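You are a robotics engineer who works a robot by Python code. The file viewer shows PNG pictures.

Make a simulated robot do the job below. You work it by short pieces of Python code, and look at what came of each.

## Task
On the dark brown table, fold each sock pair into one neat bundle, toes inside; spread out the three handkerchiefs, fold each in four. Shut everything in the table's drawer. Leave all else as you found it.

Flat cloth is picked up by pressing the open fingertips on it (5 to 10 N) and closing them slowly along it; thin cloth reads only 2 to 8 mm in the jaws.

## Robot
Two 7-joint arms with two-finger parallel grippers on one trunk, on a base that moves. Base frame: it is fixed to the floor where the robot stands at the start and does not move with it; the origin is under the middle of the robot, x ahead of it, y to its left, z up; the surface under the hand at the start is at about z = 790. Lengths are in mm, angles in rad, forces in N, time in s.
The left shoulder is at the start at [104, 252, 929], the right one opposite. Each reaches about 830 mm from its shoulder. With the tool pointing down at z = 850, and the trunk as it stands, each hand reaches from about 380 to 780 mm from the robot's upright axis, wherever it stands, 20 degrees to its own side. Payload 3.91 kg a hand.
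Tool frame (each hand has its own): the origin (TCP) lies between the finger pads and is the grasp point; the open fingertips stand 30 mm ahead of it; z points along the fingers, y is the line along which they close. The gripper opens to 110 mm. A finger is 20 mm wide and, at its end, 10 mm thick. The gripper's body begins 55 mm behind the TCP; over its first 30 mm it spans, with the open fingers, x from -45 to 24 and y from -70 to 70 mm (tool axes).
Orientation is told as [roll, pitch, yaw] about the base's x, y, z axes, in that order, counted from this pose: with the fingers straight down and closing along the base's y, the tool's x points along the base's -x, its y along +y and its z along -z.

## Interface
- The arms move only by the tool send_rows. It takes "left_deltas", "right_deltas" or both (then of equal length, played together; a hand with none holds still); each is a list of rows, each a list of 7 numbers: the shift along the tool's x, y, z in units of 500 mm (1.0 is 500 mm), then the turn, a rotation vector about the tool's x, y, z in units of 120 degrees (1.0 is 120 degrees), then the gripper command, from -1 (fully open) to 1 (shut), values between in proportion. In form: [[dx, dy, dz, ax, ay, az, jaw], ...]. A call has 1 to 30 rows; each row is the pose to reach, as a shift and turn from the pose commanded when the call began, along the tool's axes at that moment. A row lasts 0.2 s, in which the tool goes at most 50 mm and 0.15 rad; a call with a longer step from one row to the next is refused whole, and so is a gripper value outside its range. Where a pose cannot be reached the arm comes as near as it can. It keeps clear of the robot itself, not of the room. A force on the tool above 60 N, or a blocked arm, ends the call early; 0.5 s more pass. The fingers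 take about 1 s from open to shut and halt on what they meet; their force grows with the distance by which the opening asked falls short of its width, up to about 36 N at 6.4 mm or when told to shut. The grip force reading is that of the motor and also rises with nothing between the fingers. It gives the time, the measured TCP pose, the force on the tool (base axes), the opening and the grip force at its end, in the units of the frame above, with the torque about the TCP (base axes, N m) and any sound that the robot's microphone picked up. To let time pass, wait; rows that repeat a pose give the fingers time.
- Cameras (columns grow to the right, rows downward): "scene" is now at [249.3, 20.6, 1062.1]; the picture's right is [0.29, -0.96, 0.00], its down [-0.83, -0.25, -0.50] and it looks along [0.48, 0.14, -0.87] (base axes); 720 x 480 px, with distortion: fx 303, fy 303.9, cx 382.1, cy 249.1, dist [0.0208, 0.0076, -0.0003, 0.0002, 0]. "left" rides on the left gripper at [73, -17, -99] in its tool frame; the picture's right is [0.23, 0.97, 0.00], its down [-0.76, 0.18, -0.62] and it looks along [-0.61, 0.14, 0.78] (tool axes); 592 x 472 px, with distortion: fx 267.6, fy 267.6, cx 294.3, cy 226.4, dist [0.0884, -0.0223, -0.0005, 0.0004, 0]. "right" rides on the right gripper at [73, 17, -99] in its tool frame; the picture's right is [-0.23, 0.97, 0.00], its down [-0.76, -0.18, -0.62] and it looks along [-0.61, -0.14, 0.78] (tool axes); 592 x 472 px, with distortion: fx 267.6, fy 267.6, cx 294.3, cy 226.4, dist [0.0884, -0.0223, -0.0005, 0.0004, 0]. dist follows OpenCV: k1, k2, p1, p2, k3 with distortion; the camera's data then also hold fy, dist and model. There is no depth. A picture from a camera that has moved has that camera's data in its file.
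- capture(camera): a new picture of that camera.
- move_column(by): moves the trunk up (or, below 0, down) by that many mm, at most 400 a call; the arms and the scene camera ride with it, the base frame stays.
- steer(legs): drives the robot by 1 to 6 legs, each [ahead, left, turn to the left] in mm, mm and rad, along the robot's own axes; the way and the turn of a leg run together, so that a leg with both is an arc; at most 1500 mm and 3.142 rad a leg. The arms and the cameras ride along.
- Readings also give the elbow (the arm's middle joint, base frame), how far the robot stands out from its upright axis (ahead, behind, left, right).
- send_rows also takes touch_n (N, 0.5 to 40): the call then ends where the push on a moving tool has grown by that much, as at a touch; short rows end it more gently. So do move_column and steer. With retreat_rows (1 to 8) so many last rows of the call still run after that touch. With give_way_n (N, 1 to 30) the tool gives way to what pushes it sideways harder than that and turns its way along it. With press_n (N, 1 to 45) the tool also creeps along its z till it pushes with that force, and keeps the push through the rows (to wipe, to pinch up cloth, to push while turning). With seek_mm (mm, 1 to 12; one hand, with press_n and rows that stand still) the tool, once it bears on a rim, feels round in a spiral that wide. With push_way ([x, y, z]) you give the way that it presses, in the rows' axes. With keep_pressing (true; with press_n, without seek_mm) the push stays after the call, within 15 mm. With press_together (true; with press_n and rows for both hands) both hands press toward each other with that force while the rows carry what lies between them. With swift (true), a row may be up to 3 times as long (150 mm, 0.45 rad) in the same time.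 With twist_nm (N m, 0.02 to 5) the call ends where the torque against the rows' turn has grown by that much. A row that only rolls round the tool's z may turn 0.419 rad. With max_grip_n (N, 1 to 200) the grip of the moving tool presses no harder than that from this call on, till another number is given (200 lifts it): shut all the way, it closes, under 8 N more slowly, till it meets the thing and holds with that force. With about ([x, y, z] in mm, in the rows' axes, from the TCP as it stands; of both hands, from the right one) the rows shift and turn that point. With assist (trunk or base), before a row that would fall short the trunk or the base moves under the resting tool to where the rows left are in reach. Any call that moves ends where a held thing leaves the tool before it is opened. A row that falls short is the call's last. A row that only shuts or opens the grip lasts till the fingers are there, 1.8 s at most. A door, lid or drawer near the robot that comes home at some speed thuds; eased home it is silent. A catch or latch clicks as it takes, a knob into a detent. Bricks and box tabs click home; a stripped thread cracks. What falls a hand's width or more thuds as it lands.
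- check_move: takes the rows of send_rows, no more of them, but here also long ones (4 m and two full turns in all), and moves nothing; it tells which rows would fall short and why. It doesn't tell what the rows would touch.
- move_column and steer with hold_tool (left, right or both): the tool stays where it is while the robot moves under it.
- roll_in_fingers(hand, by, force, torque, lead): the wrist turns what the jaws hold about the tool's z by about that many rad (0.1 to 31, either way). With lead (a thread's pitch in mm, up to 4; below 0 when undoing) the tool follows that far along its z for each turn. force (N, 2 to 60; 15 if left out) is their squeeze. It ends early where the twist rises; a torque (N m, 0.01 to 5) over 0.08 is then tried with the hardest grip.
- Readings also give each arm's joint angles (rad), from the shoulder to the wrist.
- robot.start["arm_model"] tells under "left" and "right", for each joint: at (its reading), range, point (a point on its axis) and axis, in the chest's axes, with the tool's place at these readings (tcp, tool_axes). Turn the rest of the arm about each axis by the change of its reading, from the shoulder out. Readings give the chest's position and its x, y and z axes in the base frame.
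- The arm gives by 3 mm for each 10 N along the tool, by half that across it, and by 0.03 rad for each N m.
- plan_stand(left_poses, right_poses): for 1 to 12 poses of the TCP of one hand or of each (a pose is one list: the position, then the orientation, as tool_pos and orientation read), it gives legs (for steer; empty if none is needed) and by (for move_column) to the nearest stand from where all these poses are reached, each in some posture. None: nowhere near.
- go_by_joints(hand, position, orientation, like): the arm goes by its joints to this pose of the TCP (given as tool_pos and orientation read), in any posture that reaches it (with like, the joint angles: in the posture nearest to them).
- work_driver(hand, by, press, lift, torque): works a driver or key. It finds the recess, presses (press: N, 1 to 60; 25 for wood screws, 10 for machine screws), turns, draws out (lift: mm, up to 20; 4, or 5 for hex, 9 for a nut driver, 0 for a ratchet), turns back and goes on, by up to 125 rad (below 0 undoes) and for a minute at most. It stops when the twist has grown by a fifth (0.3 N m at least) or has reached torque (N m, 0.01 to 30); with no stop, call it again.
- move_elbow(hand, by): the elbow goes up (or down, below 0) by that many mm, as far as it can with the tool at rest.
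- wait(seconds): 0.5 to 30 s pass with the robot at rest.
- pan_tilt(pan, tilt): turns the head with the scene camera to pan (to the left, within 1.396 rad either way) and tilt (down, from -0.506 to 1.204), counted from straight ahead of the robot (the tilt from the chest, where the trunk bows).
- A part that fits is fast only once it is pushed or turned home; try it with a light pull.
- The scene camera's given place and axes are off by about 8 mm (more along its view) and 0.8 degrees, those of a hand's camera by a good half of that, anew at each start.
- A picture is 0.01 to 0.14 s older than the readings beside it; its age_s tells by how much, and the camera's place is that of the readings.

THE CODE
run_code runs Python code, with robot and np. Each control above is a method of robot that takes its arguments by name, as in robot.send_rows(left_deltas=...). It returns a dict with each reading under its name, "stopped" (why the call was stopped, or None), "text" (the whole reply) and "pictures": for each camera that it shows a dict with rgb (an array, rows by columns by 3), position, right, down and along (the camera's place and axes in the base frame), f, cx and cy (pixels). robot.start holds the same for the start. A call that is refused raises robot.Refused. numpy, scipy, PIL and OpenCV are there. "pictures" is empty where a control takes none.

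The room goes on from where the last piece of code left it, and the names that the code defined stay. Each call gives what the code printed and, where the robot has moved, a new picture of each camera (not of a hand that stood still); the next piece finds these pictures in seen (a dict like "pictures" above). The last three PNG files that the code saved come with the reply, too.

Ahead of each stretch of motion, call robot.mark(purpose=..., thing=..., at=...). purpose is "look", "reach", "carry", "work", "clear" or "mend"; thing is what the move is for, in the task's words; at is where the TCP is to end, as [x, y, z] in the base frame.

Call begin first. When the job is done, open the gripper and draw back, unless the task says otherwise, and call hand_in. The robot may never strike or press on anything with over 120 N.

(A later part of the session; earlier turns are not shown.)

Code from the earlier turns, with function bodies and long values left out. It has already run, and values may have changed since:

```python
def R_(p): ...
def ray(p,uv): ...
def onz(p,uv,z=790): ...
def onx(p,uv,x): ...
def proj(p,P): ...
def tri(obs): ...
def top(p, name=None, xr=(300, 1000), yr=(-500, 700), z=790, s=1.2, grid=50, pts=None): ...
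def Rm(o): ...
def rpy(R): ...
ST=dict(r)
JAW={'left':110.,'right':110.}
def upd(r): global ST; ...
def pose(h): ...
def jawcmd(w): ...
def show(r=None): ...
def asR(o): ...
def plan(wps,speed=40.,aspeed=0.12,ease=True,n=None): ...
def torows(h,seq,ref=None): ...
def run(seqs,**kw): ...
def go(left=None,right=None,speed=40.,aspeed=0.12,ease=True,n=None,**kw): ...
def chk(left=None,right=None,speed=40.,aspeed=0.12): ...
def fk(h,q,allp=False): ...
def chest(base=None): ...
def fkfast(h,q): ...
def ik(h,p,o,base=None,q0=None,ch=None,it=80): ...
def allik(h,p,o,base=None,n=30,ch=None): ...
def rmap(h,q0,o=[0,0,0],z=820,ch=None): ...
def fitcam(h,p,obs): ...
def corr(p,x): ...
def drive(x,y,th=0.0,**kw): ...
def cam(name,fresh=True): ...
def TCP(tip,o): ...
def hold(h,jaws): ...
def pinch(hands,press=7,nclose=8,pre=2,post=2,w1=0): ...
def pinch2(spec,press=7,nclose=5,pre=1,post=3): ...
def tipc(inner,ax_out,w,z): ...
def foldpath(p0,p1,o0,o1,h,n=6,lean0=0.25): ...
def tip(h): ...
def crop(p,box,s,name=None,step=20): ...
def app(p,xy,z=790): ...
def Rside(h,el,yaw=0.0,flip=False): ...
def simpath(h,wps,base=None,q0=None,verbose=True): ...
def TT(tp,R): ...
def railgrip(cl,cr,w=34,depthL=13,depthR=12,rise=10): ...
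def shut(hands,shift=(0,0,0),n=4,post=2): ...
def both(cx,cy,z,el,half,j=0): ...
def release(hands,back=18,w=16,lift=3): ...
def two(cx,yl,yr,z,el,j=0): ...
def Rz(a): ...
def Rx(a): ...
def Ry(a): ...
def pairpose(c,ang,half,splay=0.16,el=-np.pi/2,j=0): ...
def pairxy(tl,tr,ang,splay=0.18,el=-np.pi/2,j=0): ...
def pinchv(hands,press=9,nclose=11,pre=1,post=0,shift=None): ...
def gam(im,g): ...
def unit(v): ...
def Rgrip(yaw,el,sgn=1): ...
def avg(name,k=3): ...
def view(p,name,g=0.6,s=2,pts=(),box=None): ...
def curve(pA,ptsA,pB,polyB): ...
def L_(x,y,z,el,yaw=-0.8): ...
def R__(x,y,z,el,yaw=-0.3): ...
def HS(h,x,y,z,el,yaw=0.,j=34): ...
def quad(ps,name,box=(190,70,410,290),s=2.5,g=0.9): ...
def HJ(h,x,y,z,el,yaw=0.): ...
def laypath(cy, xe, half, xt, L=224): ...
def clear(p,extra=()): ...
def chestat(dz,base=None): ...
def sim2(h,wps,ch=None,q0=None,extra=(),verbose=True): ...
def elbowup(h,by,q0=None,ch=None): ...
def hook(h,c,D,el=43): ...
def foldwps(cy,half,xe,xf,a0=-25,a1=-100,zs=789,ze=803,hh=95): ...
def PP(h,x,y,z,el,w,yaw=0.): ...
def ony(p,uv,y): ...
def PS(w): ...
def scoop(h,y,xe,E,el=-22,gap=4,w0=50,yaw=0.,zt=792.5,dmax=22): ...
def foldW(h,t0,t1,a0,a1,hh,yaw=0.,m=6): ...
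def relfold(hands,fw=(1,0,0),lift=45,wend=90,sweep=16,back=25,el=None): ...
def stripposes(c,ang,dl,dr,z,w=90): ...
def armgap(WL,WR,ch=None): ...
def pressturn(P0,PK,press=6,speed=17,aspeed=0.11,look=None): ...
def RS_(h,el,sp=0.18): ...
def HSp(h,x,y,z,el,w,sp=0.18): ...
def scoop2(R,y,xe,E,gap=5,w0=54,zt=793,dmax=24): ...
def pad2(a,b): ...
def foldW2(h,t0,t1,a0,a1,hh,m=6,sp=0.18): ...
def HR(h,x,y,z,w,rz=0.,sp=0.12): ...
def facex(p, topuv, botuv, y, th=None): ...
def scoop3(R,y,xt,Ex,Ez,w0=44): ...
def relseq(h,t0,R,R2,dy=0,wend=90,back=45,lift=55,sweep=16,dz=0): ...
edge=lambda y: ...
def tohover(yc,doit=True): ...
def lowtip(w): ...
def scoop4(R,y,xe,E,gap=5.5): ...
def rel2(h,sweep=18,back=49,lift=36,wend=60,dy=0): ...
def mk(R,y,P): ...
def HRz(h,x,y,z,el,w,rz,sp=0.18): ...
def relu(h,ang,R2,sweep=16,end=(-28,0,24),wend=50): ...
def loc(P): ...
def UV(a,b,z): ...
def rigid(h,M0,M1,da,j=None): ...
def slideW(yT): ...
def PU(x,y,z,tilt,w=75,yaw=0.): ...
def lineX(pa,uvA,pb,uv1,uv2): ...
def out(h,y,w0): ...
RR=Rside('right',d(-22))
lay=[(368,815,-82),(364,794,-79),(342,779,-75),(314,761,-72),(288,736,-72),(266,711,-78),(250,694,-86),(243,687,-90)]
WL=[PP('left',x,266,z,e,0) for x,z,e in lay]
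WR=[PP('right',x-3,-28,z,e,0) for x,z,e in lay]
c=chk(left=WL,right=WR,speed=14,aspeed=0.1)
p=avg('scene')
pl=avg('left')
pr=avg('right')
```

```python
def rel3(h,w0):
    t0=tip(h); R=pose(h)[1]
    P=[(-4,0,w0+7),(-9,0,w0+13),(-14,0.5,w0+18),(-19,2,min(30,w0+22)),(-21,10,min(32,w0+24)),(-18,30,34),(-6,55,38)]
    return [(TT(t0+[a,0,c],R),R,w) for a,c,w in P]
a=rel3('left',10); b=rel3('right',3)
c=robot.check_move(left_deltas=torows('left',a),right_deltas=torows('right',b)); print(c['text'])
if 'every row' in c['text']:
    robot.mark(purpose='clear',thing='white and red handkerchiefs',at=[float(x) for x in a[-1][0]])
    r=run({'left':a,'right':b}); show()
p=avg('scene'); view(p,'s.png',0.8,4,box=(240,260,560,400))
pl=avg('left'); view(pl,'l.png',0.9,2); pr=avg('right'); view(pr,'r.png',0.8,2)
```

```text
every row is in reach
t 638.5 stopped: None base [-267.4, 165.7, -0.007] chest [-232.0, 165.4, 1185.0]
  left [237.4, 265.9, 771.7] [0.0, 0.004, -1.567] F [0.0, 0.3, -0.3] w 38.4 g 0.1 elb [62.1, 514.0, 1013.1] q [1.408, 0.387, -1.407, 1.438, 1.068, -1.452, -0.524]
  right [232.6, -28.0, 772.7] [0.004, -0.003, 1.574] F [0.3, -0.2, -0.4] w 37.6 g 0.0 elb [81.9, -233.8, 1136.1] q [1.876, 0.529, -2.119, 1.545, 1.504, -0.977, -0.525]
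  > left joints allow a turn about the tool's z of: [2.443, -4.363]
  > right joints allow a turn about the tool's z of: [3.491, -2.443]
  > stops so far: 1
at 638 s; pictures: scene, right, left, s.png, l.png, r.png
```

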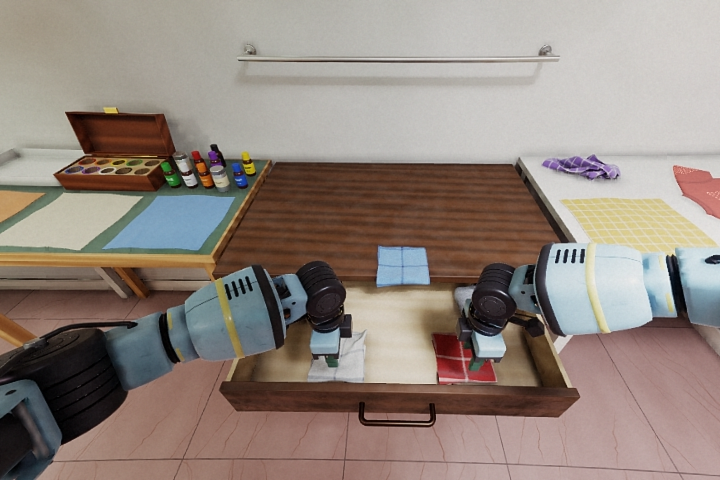

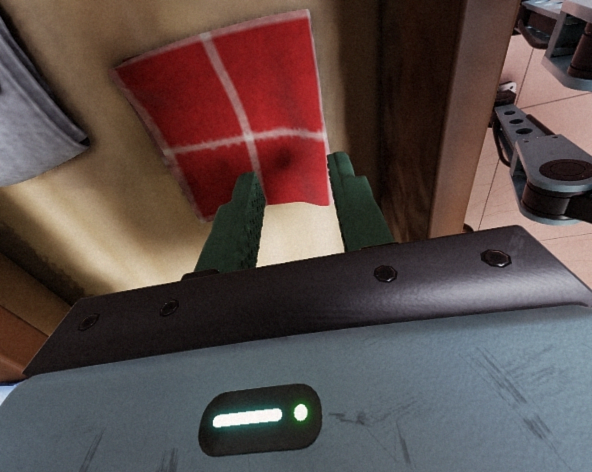

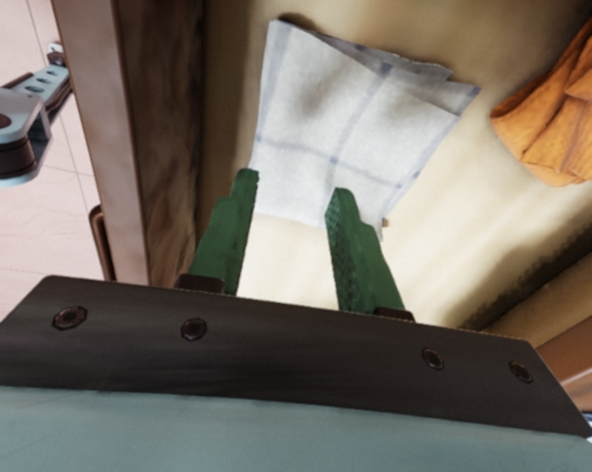

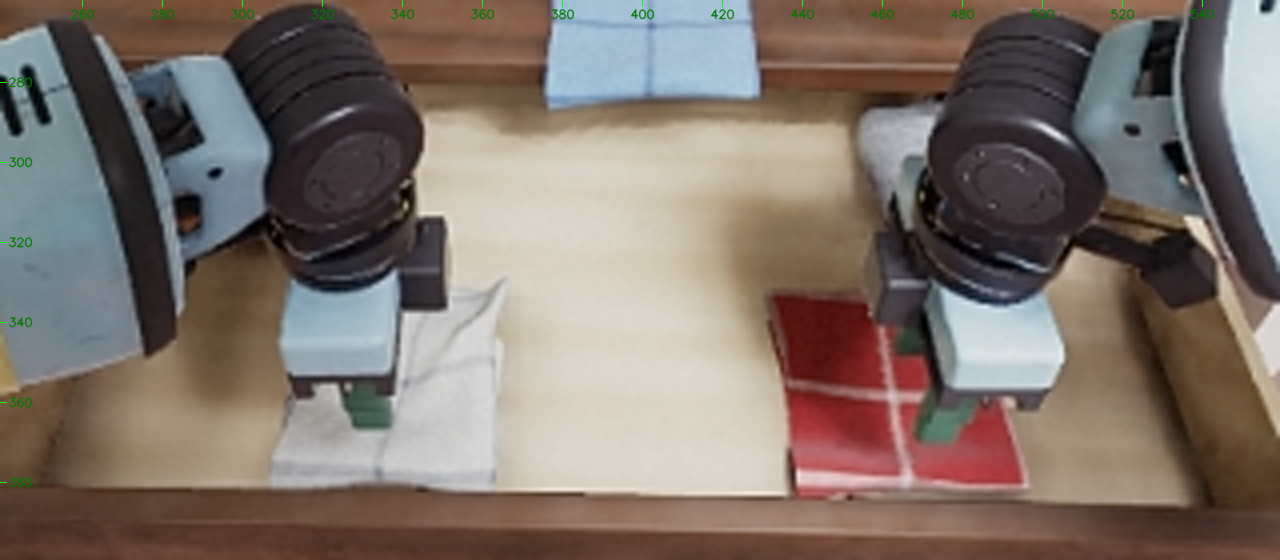

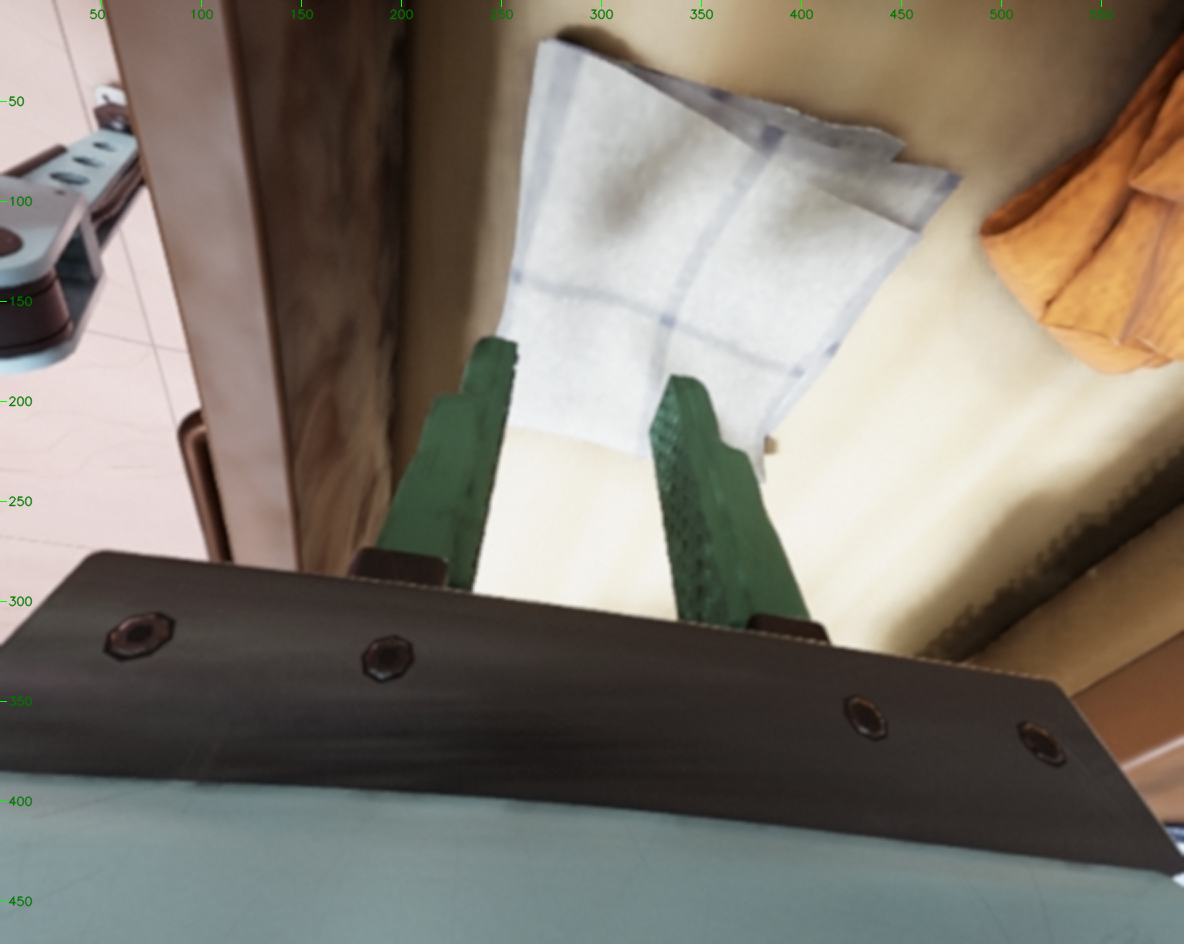

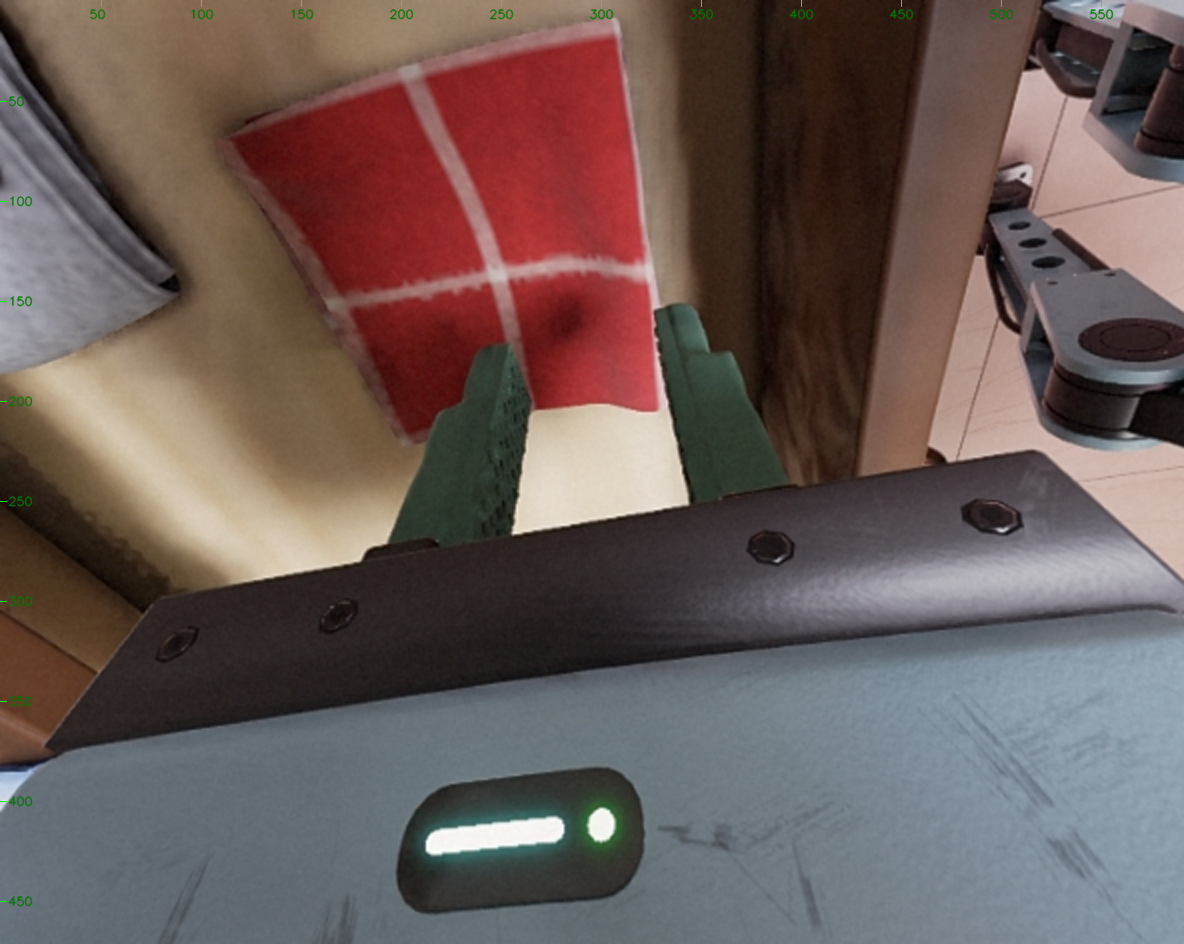

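```python
for nm,uv,z in [('foldL',(269,20),685),('low3',(452,73),677),('top2',(481,88),680),('top1',(459,117),680),('topR',(382,240),695),('foldR',(252,212),683)]: print(nm,onz(pl,uv,z).round(0))
for nm,uv,z in [('foldR',(308,10),682),('farR',(111,69),680),('farL',(203,222),680),('foldL',(329,205),685)]: print('red',nm,onz(pr,uv,z).round(0))
WR=[PP('right',248,0,775,-78,42),PP('right',295,62,802,-52,46),PP('right',362,109,800,-22,50)]
WL=[PP('left',238,285,790,-87,45),PP('left',225,345,850,-76,55),PP('left',200,410,880,-62,66)]
print(armgap(WL,WR)); c=chk(left=WL,right=WR,speed=32)
if 'every row' in c['text']:
    robot.mark(purpose='reach',thing='blue handkerchief',at=[float(x) for x in WR[-1][0]])
    r=go(left=WL,right=WR,speed=32); show()
p=avg('scene',5); top(p,'t.png',(170,520),(-230,470),682,1.9)
pr=avg('right'); view(pr,'r.png',0.7,3,box=(120,0,480,320))
```

```text
foldL [209. 331. 685.]
low3 [319. 330. 677.]
top2 [338. 326. 680.]
top1 [336. 309. 680.]
topR [325. 212. 695.]
foldR [215. 208. 683.]
red foldR [209. -91. 682.]
red farR [330. -90. 680.]
red farL [329.  30. 680.]
red foldL [216.  35. 685.]
[(286, 0), (284, 0), (314, 0)]
12 rows: every row is in reach
t 641.4 stopped: None base [-267.4, 165.7, -0.007] chest [-231.8, 165.3, 1184.6]
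  left [186.5, 410.7, 906.5] [0.487, -0.004, -1.578] F [-0.2, 0.0, 0.1] w 65.1 g 0.0 elb [-40.0, 687.8, 1084.0] q [1.428, 1.037, -1.321, 2.267, 0.77, -1.396, -0.335]
  right [334.5, 109.3, 810.6] [-1.19, 0.005, 1.572] F [1.9, 1.1, 0.0] w 49.6 g 0.0 elb [100.9, -125.0, 1073.8] q [1.702, 0.183, -2.175, 1.473, -0.009, -1.253, 0.588]
  > left joints allow a turn about the tool's z of: [3.142, -4.712]
  > right joints allow a turn about the tool's z of: [3.84, -3.84]
  > stops so far: 1
at 641 s; pictures: scene, right, left, t.png, r.png
```

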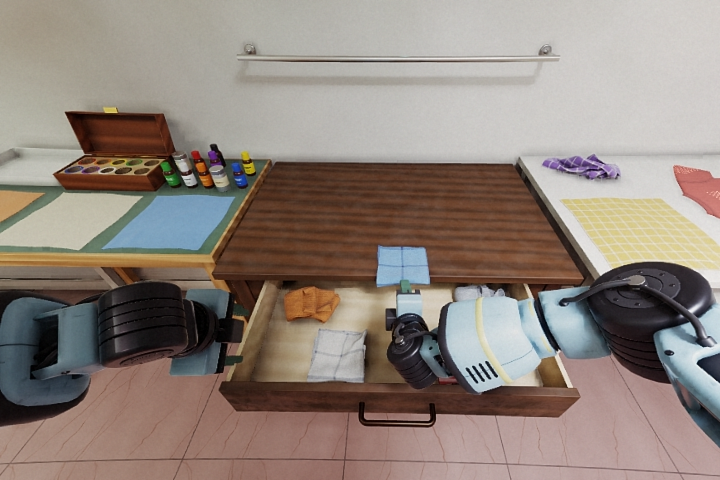

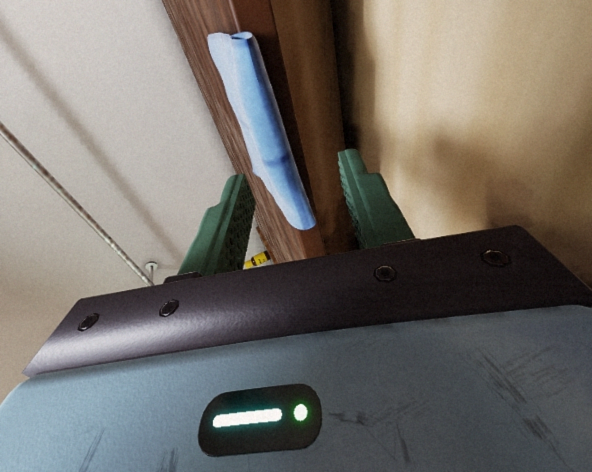

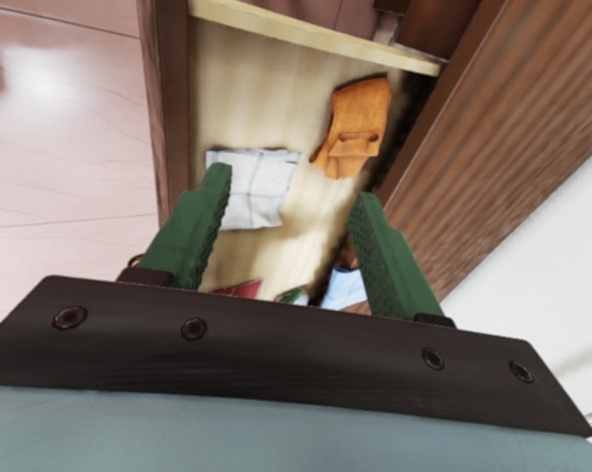

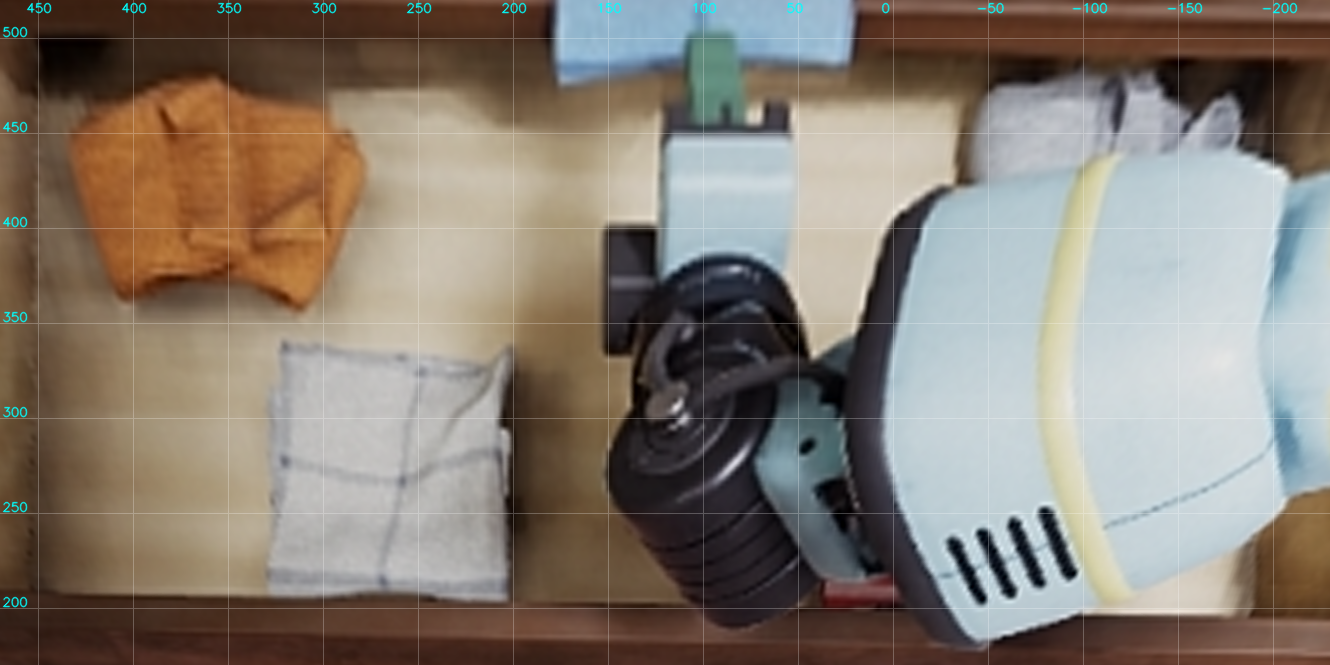

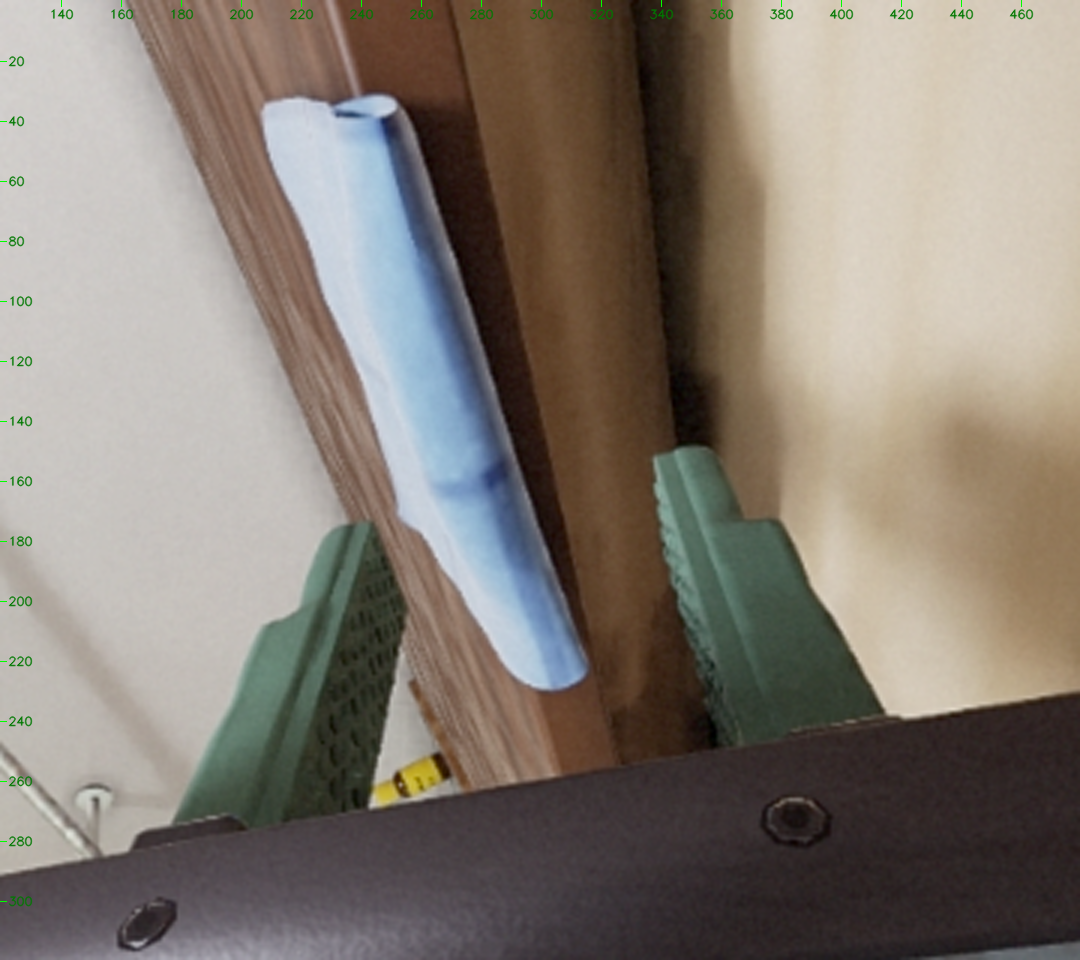

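```python
print([onx(pr,(293,155),x).round(1) for x in (390,396,402)], tri([(pr,(284,158)),(p,proj(p,[389,111,795]))]))
b=mk(RR,110,[(368,773,49),(388,771,47),(407,770,46),(409.8,773,43),(410,777,39),(410,781,34),(410,785,28),(410,789,22),(410,792.5,13),(410.4,795.5,6),(411.2,798.5,0),(411.2,798.5,0),(411.2,798.5,0)])
robot.mark(purpose='reach',thing='blue handkerchief',at=[float(x) for x in b[-1][0]])
r=run({'right':b[:5]},touch_n=6); print(r['stopped'],tip('right'),ST['right_force'])
if not r['stopped']:
    r=run({'right':b[5:]})
show()
pr=avg('right'); view(pr,'r.png',0.7,3,box=(120,0,480,320))
```

```text
[array([390. , 109.2, 788.8]), array([396. , 111.8, 787.1]), array([402. , 114.5, 785.4])] (array([390.57, 110.08, 794.23]), [array([1.3, 1.2]), array([ 0.3, -0.3])])
None [417.85 110.05 795.1 ] [1.9, 1.3, 0.2]
t 646.7 stopped: None base [-267.4, 165.7, -0.007] chest [-232.3, 165.6, 1185.5]
  left [186.4, 410.7, 906.5] [0.487, -0.004, -1.578] F [0.2, 0.3, 0.3] w 65.1 g 0.0 elb [-40.0, 687.8, 1084.0] q [1.426, 1.035, -1.325, 2.264, 0.768, -1.395, -0.335]
  right [383.1, 110.0, 810.7] [-1.192, -0.001, 1.573] F [2.4, 1.3, 2.9] w 2.7 g 36.3 elb [101.9, -107.0, 1074.2] q [1.698, 0.129, -2.169, 1.264, 0.019, -1.087, 0.585]
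  > right joints allow a turn about the tool's z of: [3.84, -3.84]
  > stops so far: 1
at 647 s; pictures: scene, right, r.png
```

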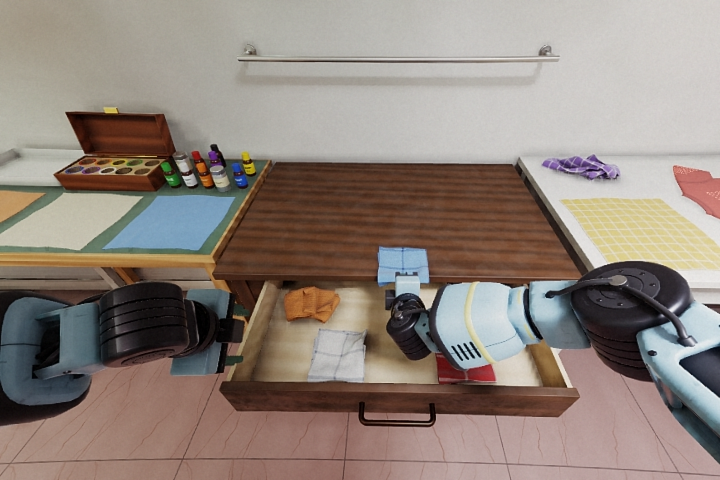

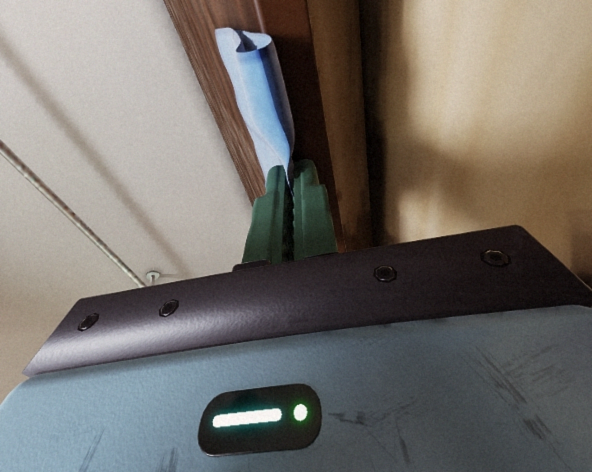

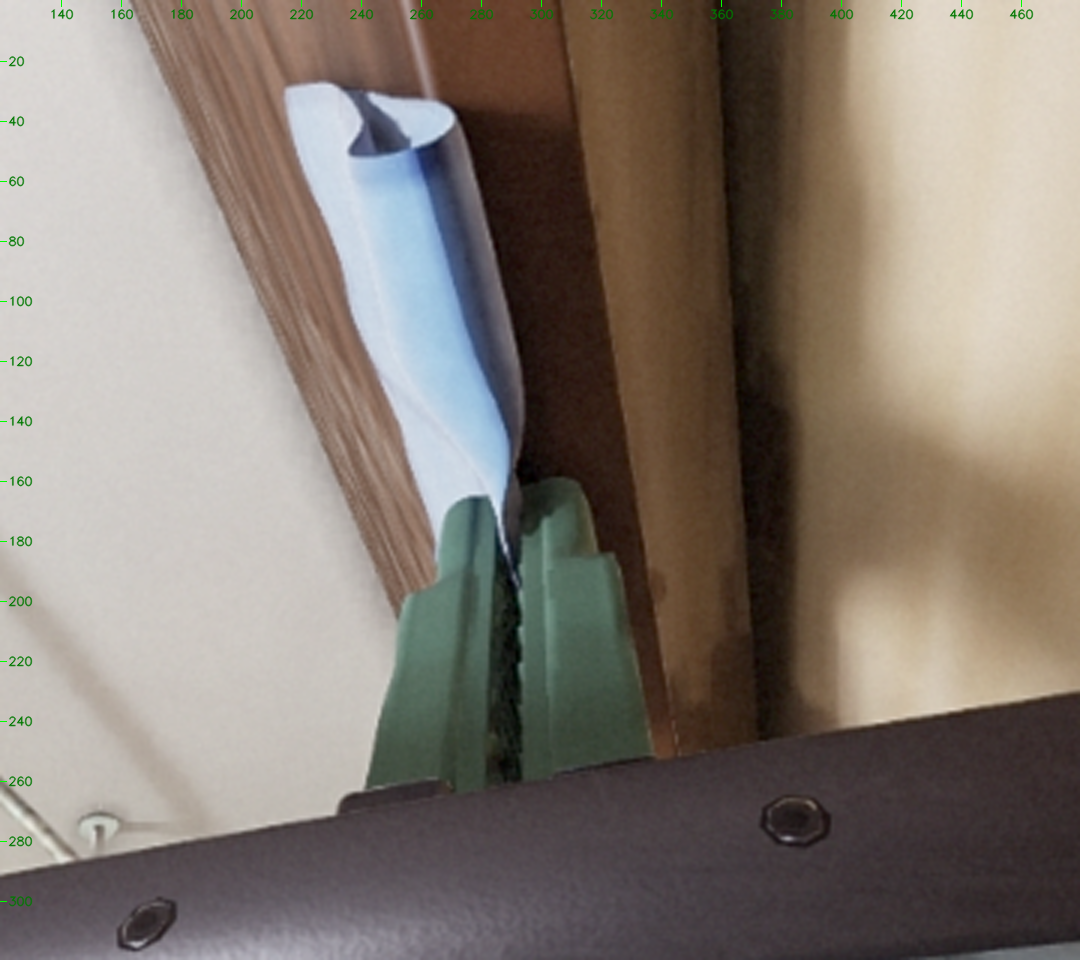

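```python
WR=[PP('right',407,110,814,-25,0),PP('right',394,111,842,-40,0),PP('right',376,113,872,-58,0),PP('right',358,116,890,-72,0),PP('right',356,119,868,-80,0),PP('right',362,120,838,-83,0)]
W2=[PP('right',x-1,120,z,e,0) for x,z,e in lay]
print(sim2('right',WR+W2,verbose=False)[1:])
c=chk(right=WR+W2,speed=18,aspeed=0.1)
if 'every row' in c['text']:
    robot.mark(purpose='carry',thing='blue handkerchief',at=[float(x) for x in W2[-1][0]])
    r=go(right=WR+W2,speed=15,aspeed=0.1); show()
p=avg('scene'); view(p,'s.png',0.8,4,box=(240,260,560,400))
pr=avg('right'); view(pr,'r.png',0.8,2)
```

```text
(0.26704080138860325, np.float64(421.6756467749501), np.float64(207.90744510598643))
28 rows: every row is in reach
t 653.8 stopped: None base [-267.4, 165.7, -0.007] chest [-232.3, 165.5, 1185.5]
  left [186.5, 410.7, 906.6] [0.487, -0.004, -1.578] F [0.2, 0.1, 0.3] w 65.1 g 0.0 elb [-40.0, 688.1, 1085.0] q [1.426, 1.035, -1.325, 2.264, 0.768, -1.395, -0.335]
  right [243.1, 120.3, 718.6] [-0.005, 0.004, 1.573] F [0.7, -0.4, 0.8] w 2.7 g 36.0 elb [100.9, -101.0, 1071.0] q [1.676, 0.117, -2.018, 1.15, 1.475, -1.025, -0.452]
  > right joints allow a turn about the tool's z of: [3.491, -2.443]
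  > stops so far: 1
at 654 s; pictures: scene, right, s.png, r.png
```

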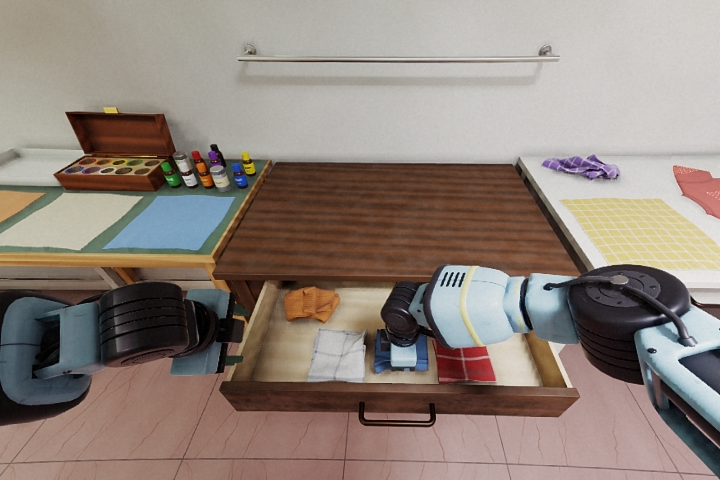

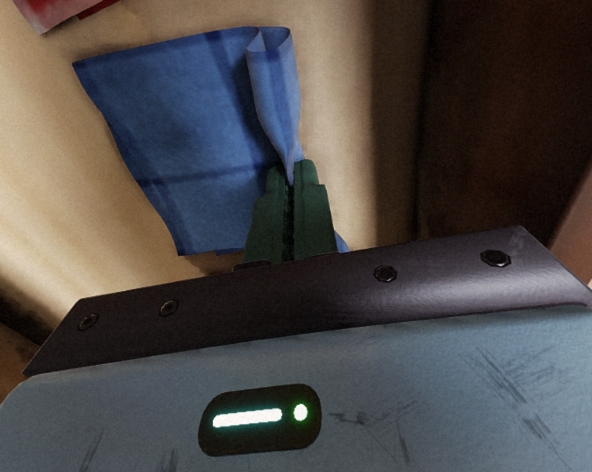

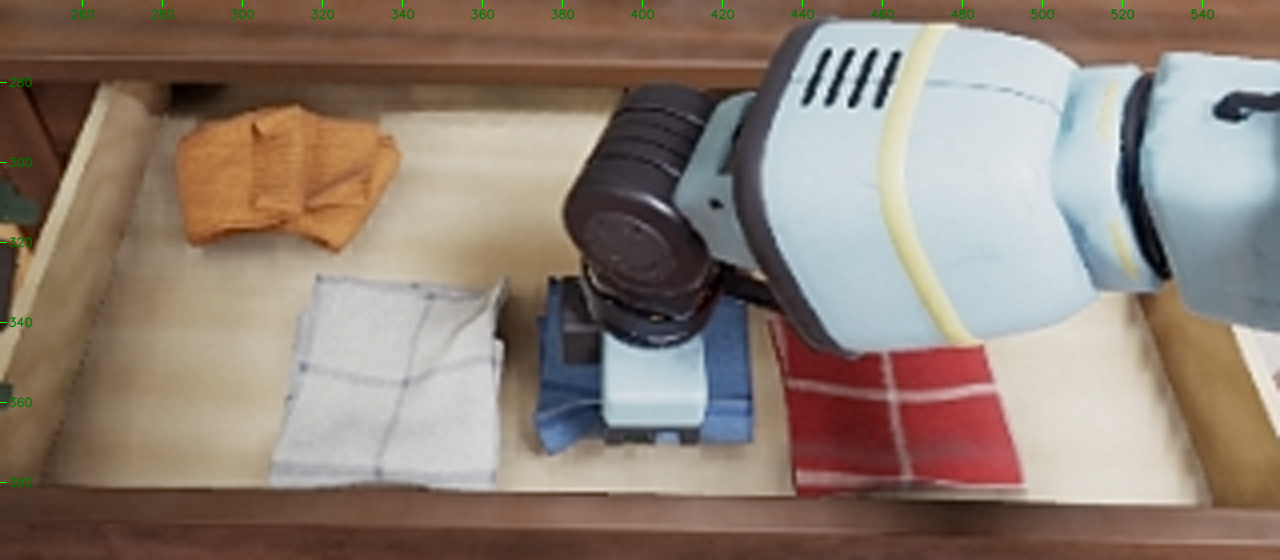

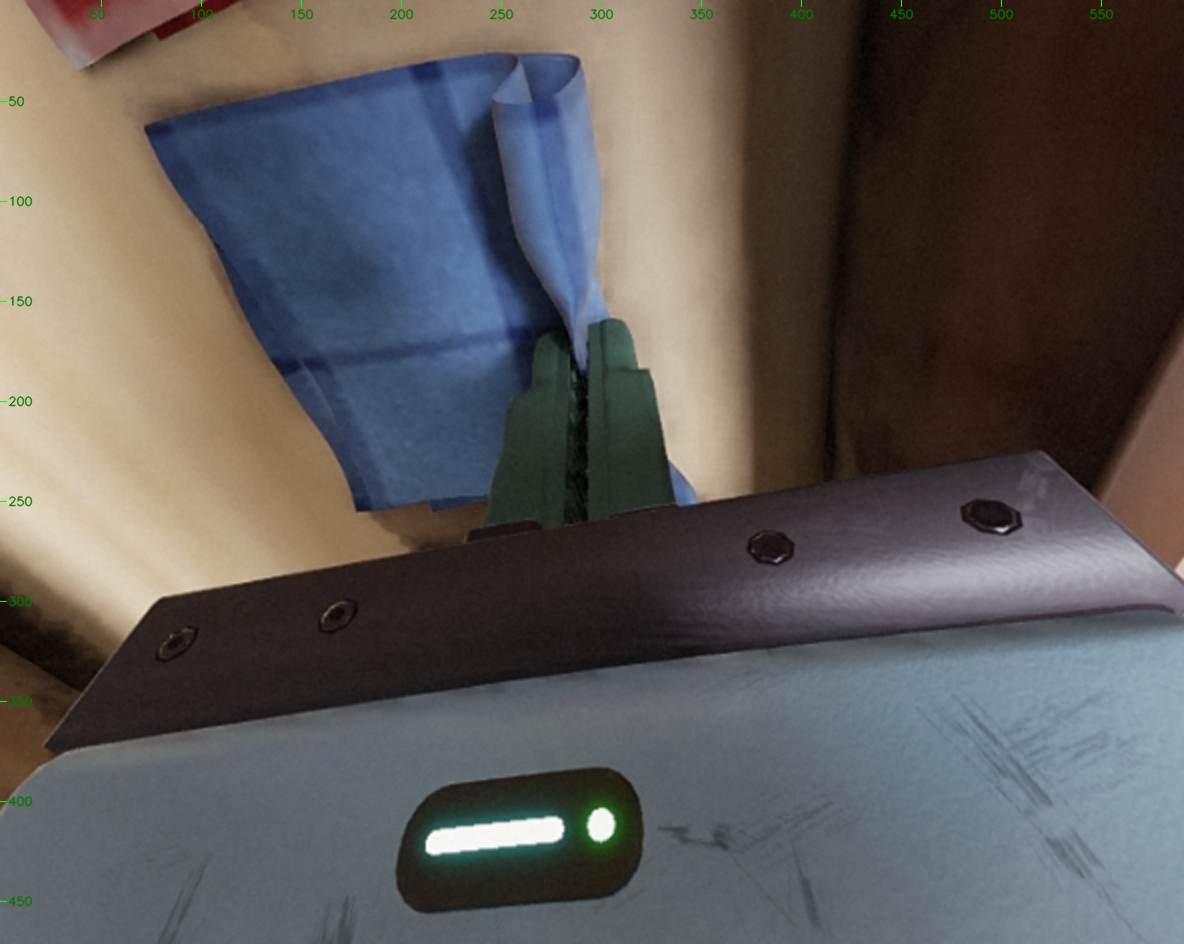

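```python
t0=tip('right'); R=pose('right')[1]
b=[(TT(t0+[a_,0,c_],R),R,w) for a_,c_,w in [(-4,0,10),(-10,0,15),(-16,0.5,19),(-22,1.5,22),(-25,9,24),(-26,30,28),(-30,58,32)]]
c=robot.check_move(right_deltas=torows('right',b)); print(c['text'])
if 'every row' in c['text']:
    robot.mark(purpose='clear',thing='blue handkerchief',at=[float(x) for x in b[-1][0]])
    r=run({'right':b}); show()
p=avg('scene'); view(p,'s.png',0.8,4,box=(240,260,560,400))
pr=avg('right'); view(pr,'r.png',0.8,2)
```

```text
every row is in reach
t 655.7 stopped: None base [-267.4, 165.7, -0.007] chest [-232.1, 165.5, 1185.0]
  left [186.4, 410.8, 906.3] [0.487, -0.004, -1.578] F [0.1, 0.2, 0.0] w 65.1 g 0.1 elb [-39.9, 688.0, 1083.9] q [1.426, 1.037, -1.323, 2.265, 0.77, -1.395, -0.335]
  right [212.9, 119.6, 775.6] [-0.002, 0.004, 1.569] F [0.5, -0.7, -0.2] w 31.7 g 0.0 elb [109.9, -130.2, 1114.9] q [1.813, 0.206, -2.026, 1.445, 1.468, -1.075, -0.274]
  > right joints allow a turn about the tool's z of: [3.316, -2.618]
  > stops so far: 1
at 656 s; pictures: scene, right, s.png, r.png
```

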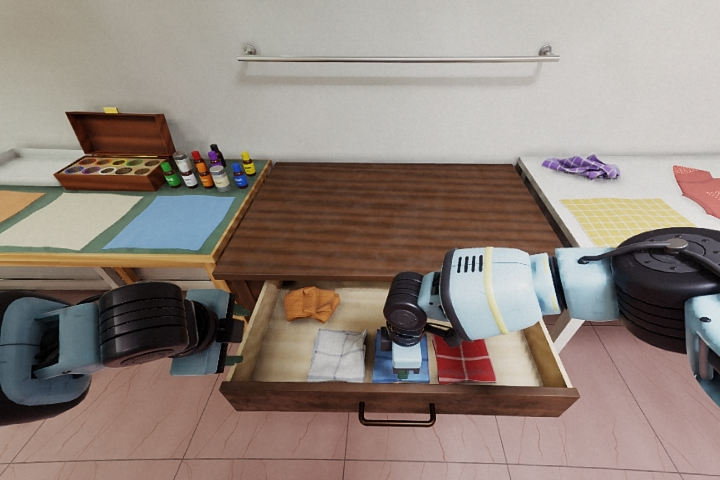

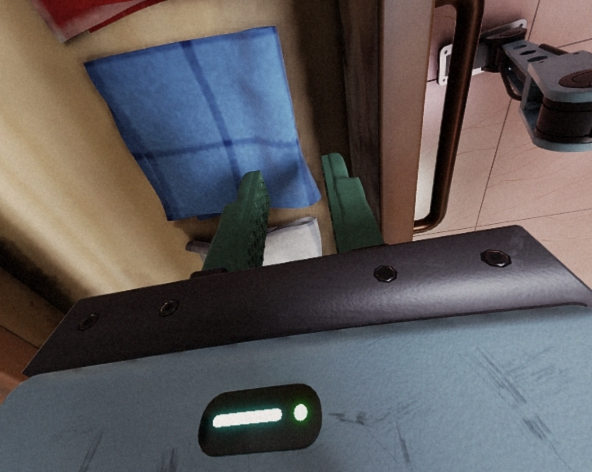

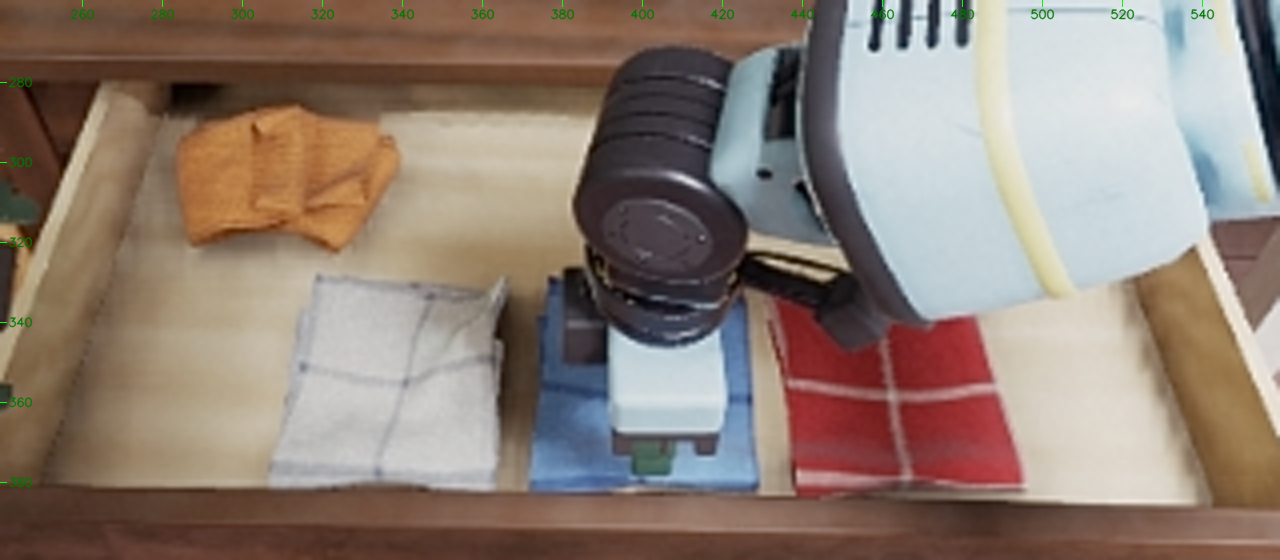

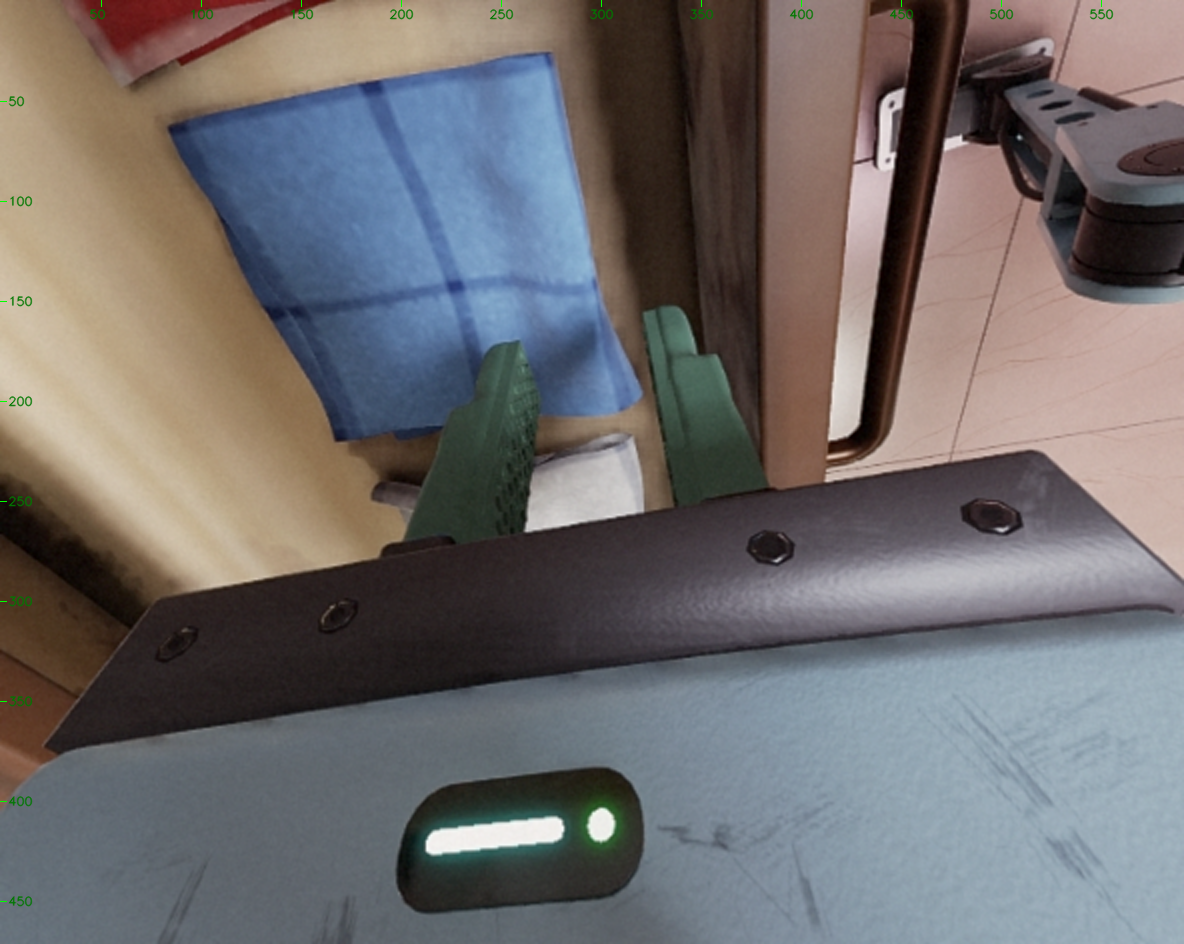

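```python
WR=[PP('right',205,118,795,-84,32,0.03),PP('right',160,114,812,-62,34,0.12),PP('right',108,112,790,-38,36,0.22),PP('right',88,116,742,-24,38,0.25),PP('right',101,119,717,-20,38,0.25)]
G=PP('right',127,124,706.5,-20,36,0.25); E=PP('right',430,117.3,706.5,-20,0,0.25)
sim2('right',WR+[G,E])
c=chk(right=WR+[G],speed=30); c=chk(right=WR+[G,E],speed=30)
```

```text
right [202. 118. 825.] err 0.0 dq 0.08 q [ 1.93  0.26 -2.03  1.67  1.37 -1.09 -0.12] elb [ 112. -149. 1153.] wr [ 182.  117. 1014.] clr elb 453 fore 285
   right [146. 112. 838.] err 0.0 dq 0.13 q [ 1.97  0.29 -2.16  2.09  0.74 -1.22  0.41] elb [ 111. -159. 1162.] wr [  57.  102. 1006.] clr elb 467 fore 341
   right [ 85. 107. 808.] err 0.0 dq 0.13 q [ 1.76  0.19 -2.4   2.23  0.05 -1.64  0.71] elb [ 104. -130. 1088.] wr [-61.  74. 925.] clr elb 429 fore 430
   right [ 61. 109. 754.] err 0.1 dq 0.11 q [ 1.5   0.13 -2.52  2.01 -0.32 -1.81  0.74] elb [  71. -115. 1007.] wr [-107.   66.  832.] clr elb 406 fore 428
   right [ 74. 112. 727.] err 0.0 dq 0.08 q [ 1.42  0.13 -2.52  1.86 -0.41 -1.77  0.75] elb [  57. -115.  986.] wr [-99.  68. 792.] clr elb 406 fore 427
   right [100. 117. 717.] err 0.0 dq 0.04 q [ 1.44  0.13 -2.51  1.78 -0.39 -1.68  0.77] elb [  60. -112.  989.] wr [-73.  73. 782.] clr elb 406 fore 418
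   right [403. 110. 717.] err 0.1 dq 0.13 q [ 1.52 -0.01 -2.42  0.78 -0.34 -0.72  1.  ] elb [  76.  -65. 1015.] wr [230.  66. 782.] clr elb 406 fore 185
15 rows: every row is in reach
27 rows: every row is in reach
at 656 s; pictures: scene
```

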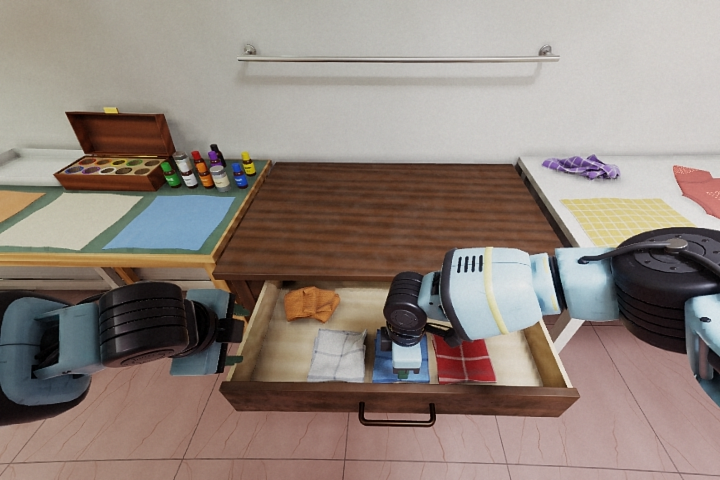

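```python
robot.mark(purpose='reach',thing="table's drawer",at=[float(x) for x in G[0]])
r=go(right=WR,speed=30); print(r['stopped'])
if not r['stopped']:
    r=go(right=[G],speed=14,touch_n=8); print(r['stopped'],tip('right'))
if not r['stopped']:
    r=upd(robot.send_rows(right_deltas=hold('right',[0]),max_grip_n=18)); JAW['right']=0
show()
p=avg('scene',6); top(p,'t.png',(170,520),(-230,470),682,1.9); view(p,'s.png',0.8,4,box=(240,260,560,420))
```

```text
None
None [126.42 124.41 706.48]
t 662.2 stopped: None base [-267.4, 165.8, -0.007] chest [-231.9, 165.8, 1185.0]
  left [186.6, 410.9, 906.3] [0.487, -0.004, -1.578] F [0.0, 0.2, 0.0] w 65.1 g 0.1 elb [-39.9, 688.0, 1083.9] q [1.428, 1.037, -1.323, 2.265, 0.77, -1.396, -0.335]
  right [100.0, 117.8, 717.6] [-1.224, -0.014, 1.82] F [4.1, 3.4, 2.5] w 12.2 g 17.5 elb [10.2, -174.9, 946.9] q [1.22, 0.339, -2.19, 1.784, -0.648, -1.52, 0.508]
  > right joints allow a turn about the tool's z of: [3.491, -3.84]
  > stops so far: 1
at 662 s; pictures: scene, right, t.png, s.png
```

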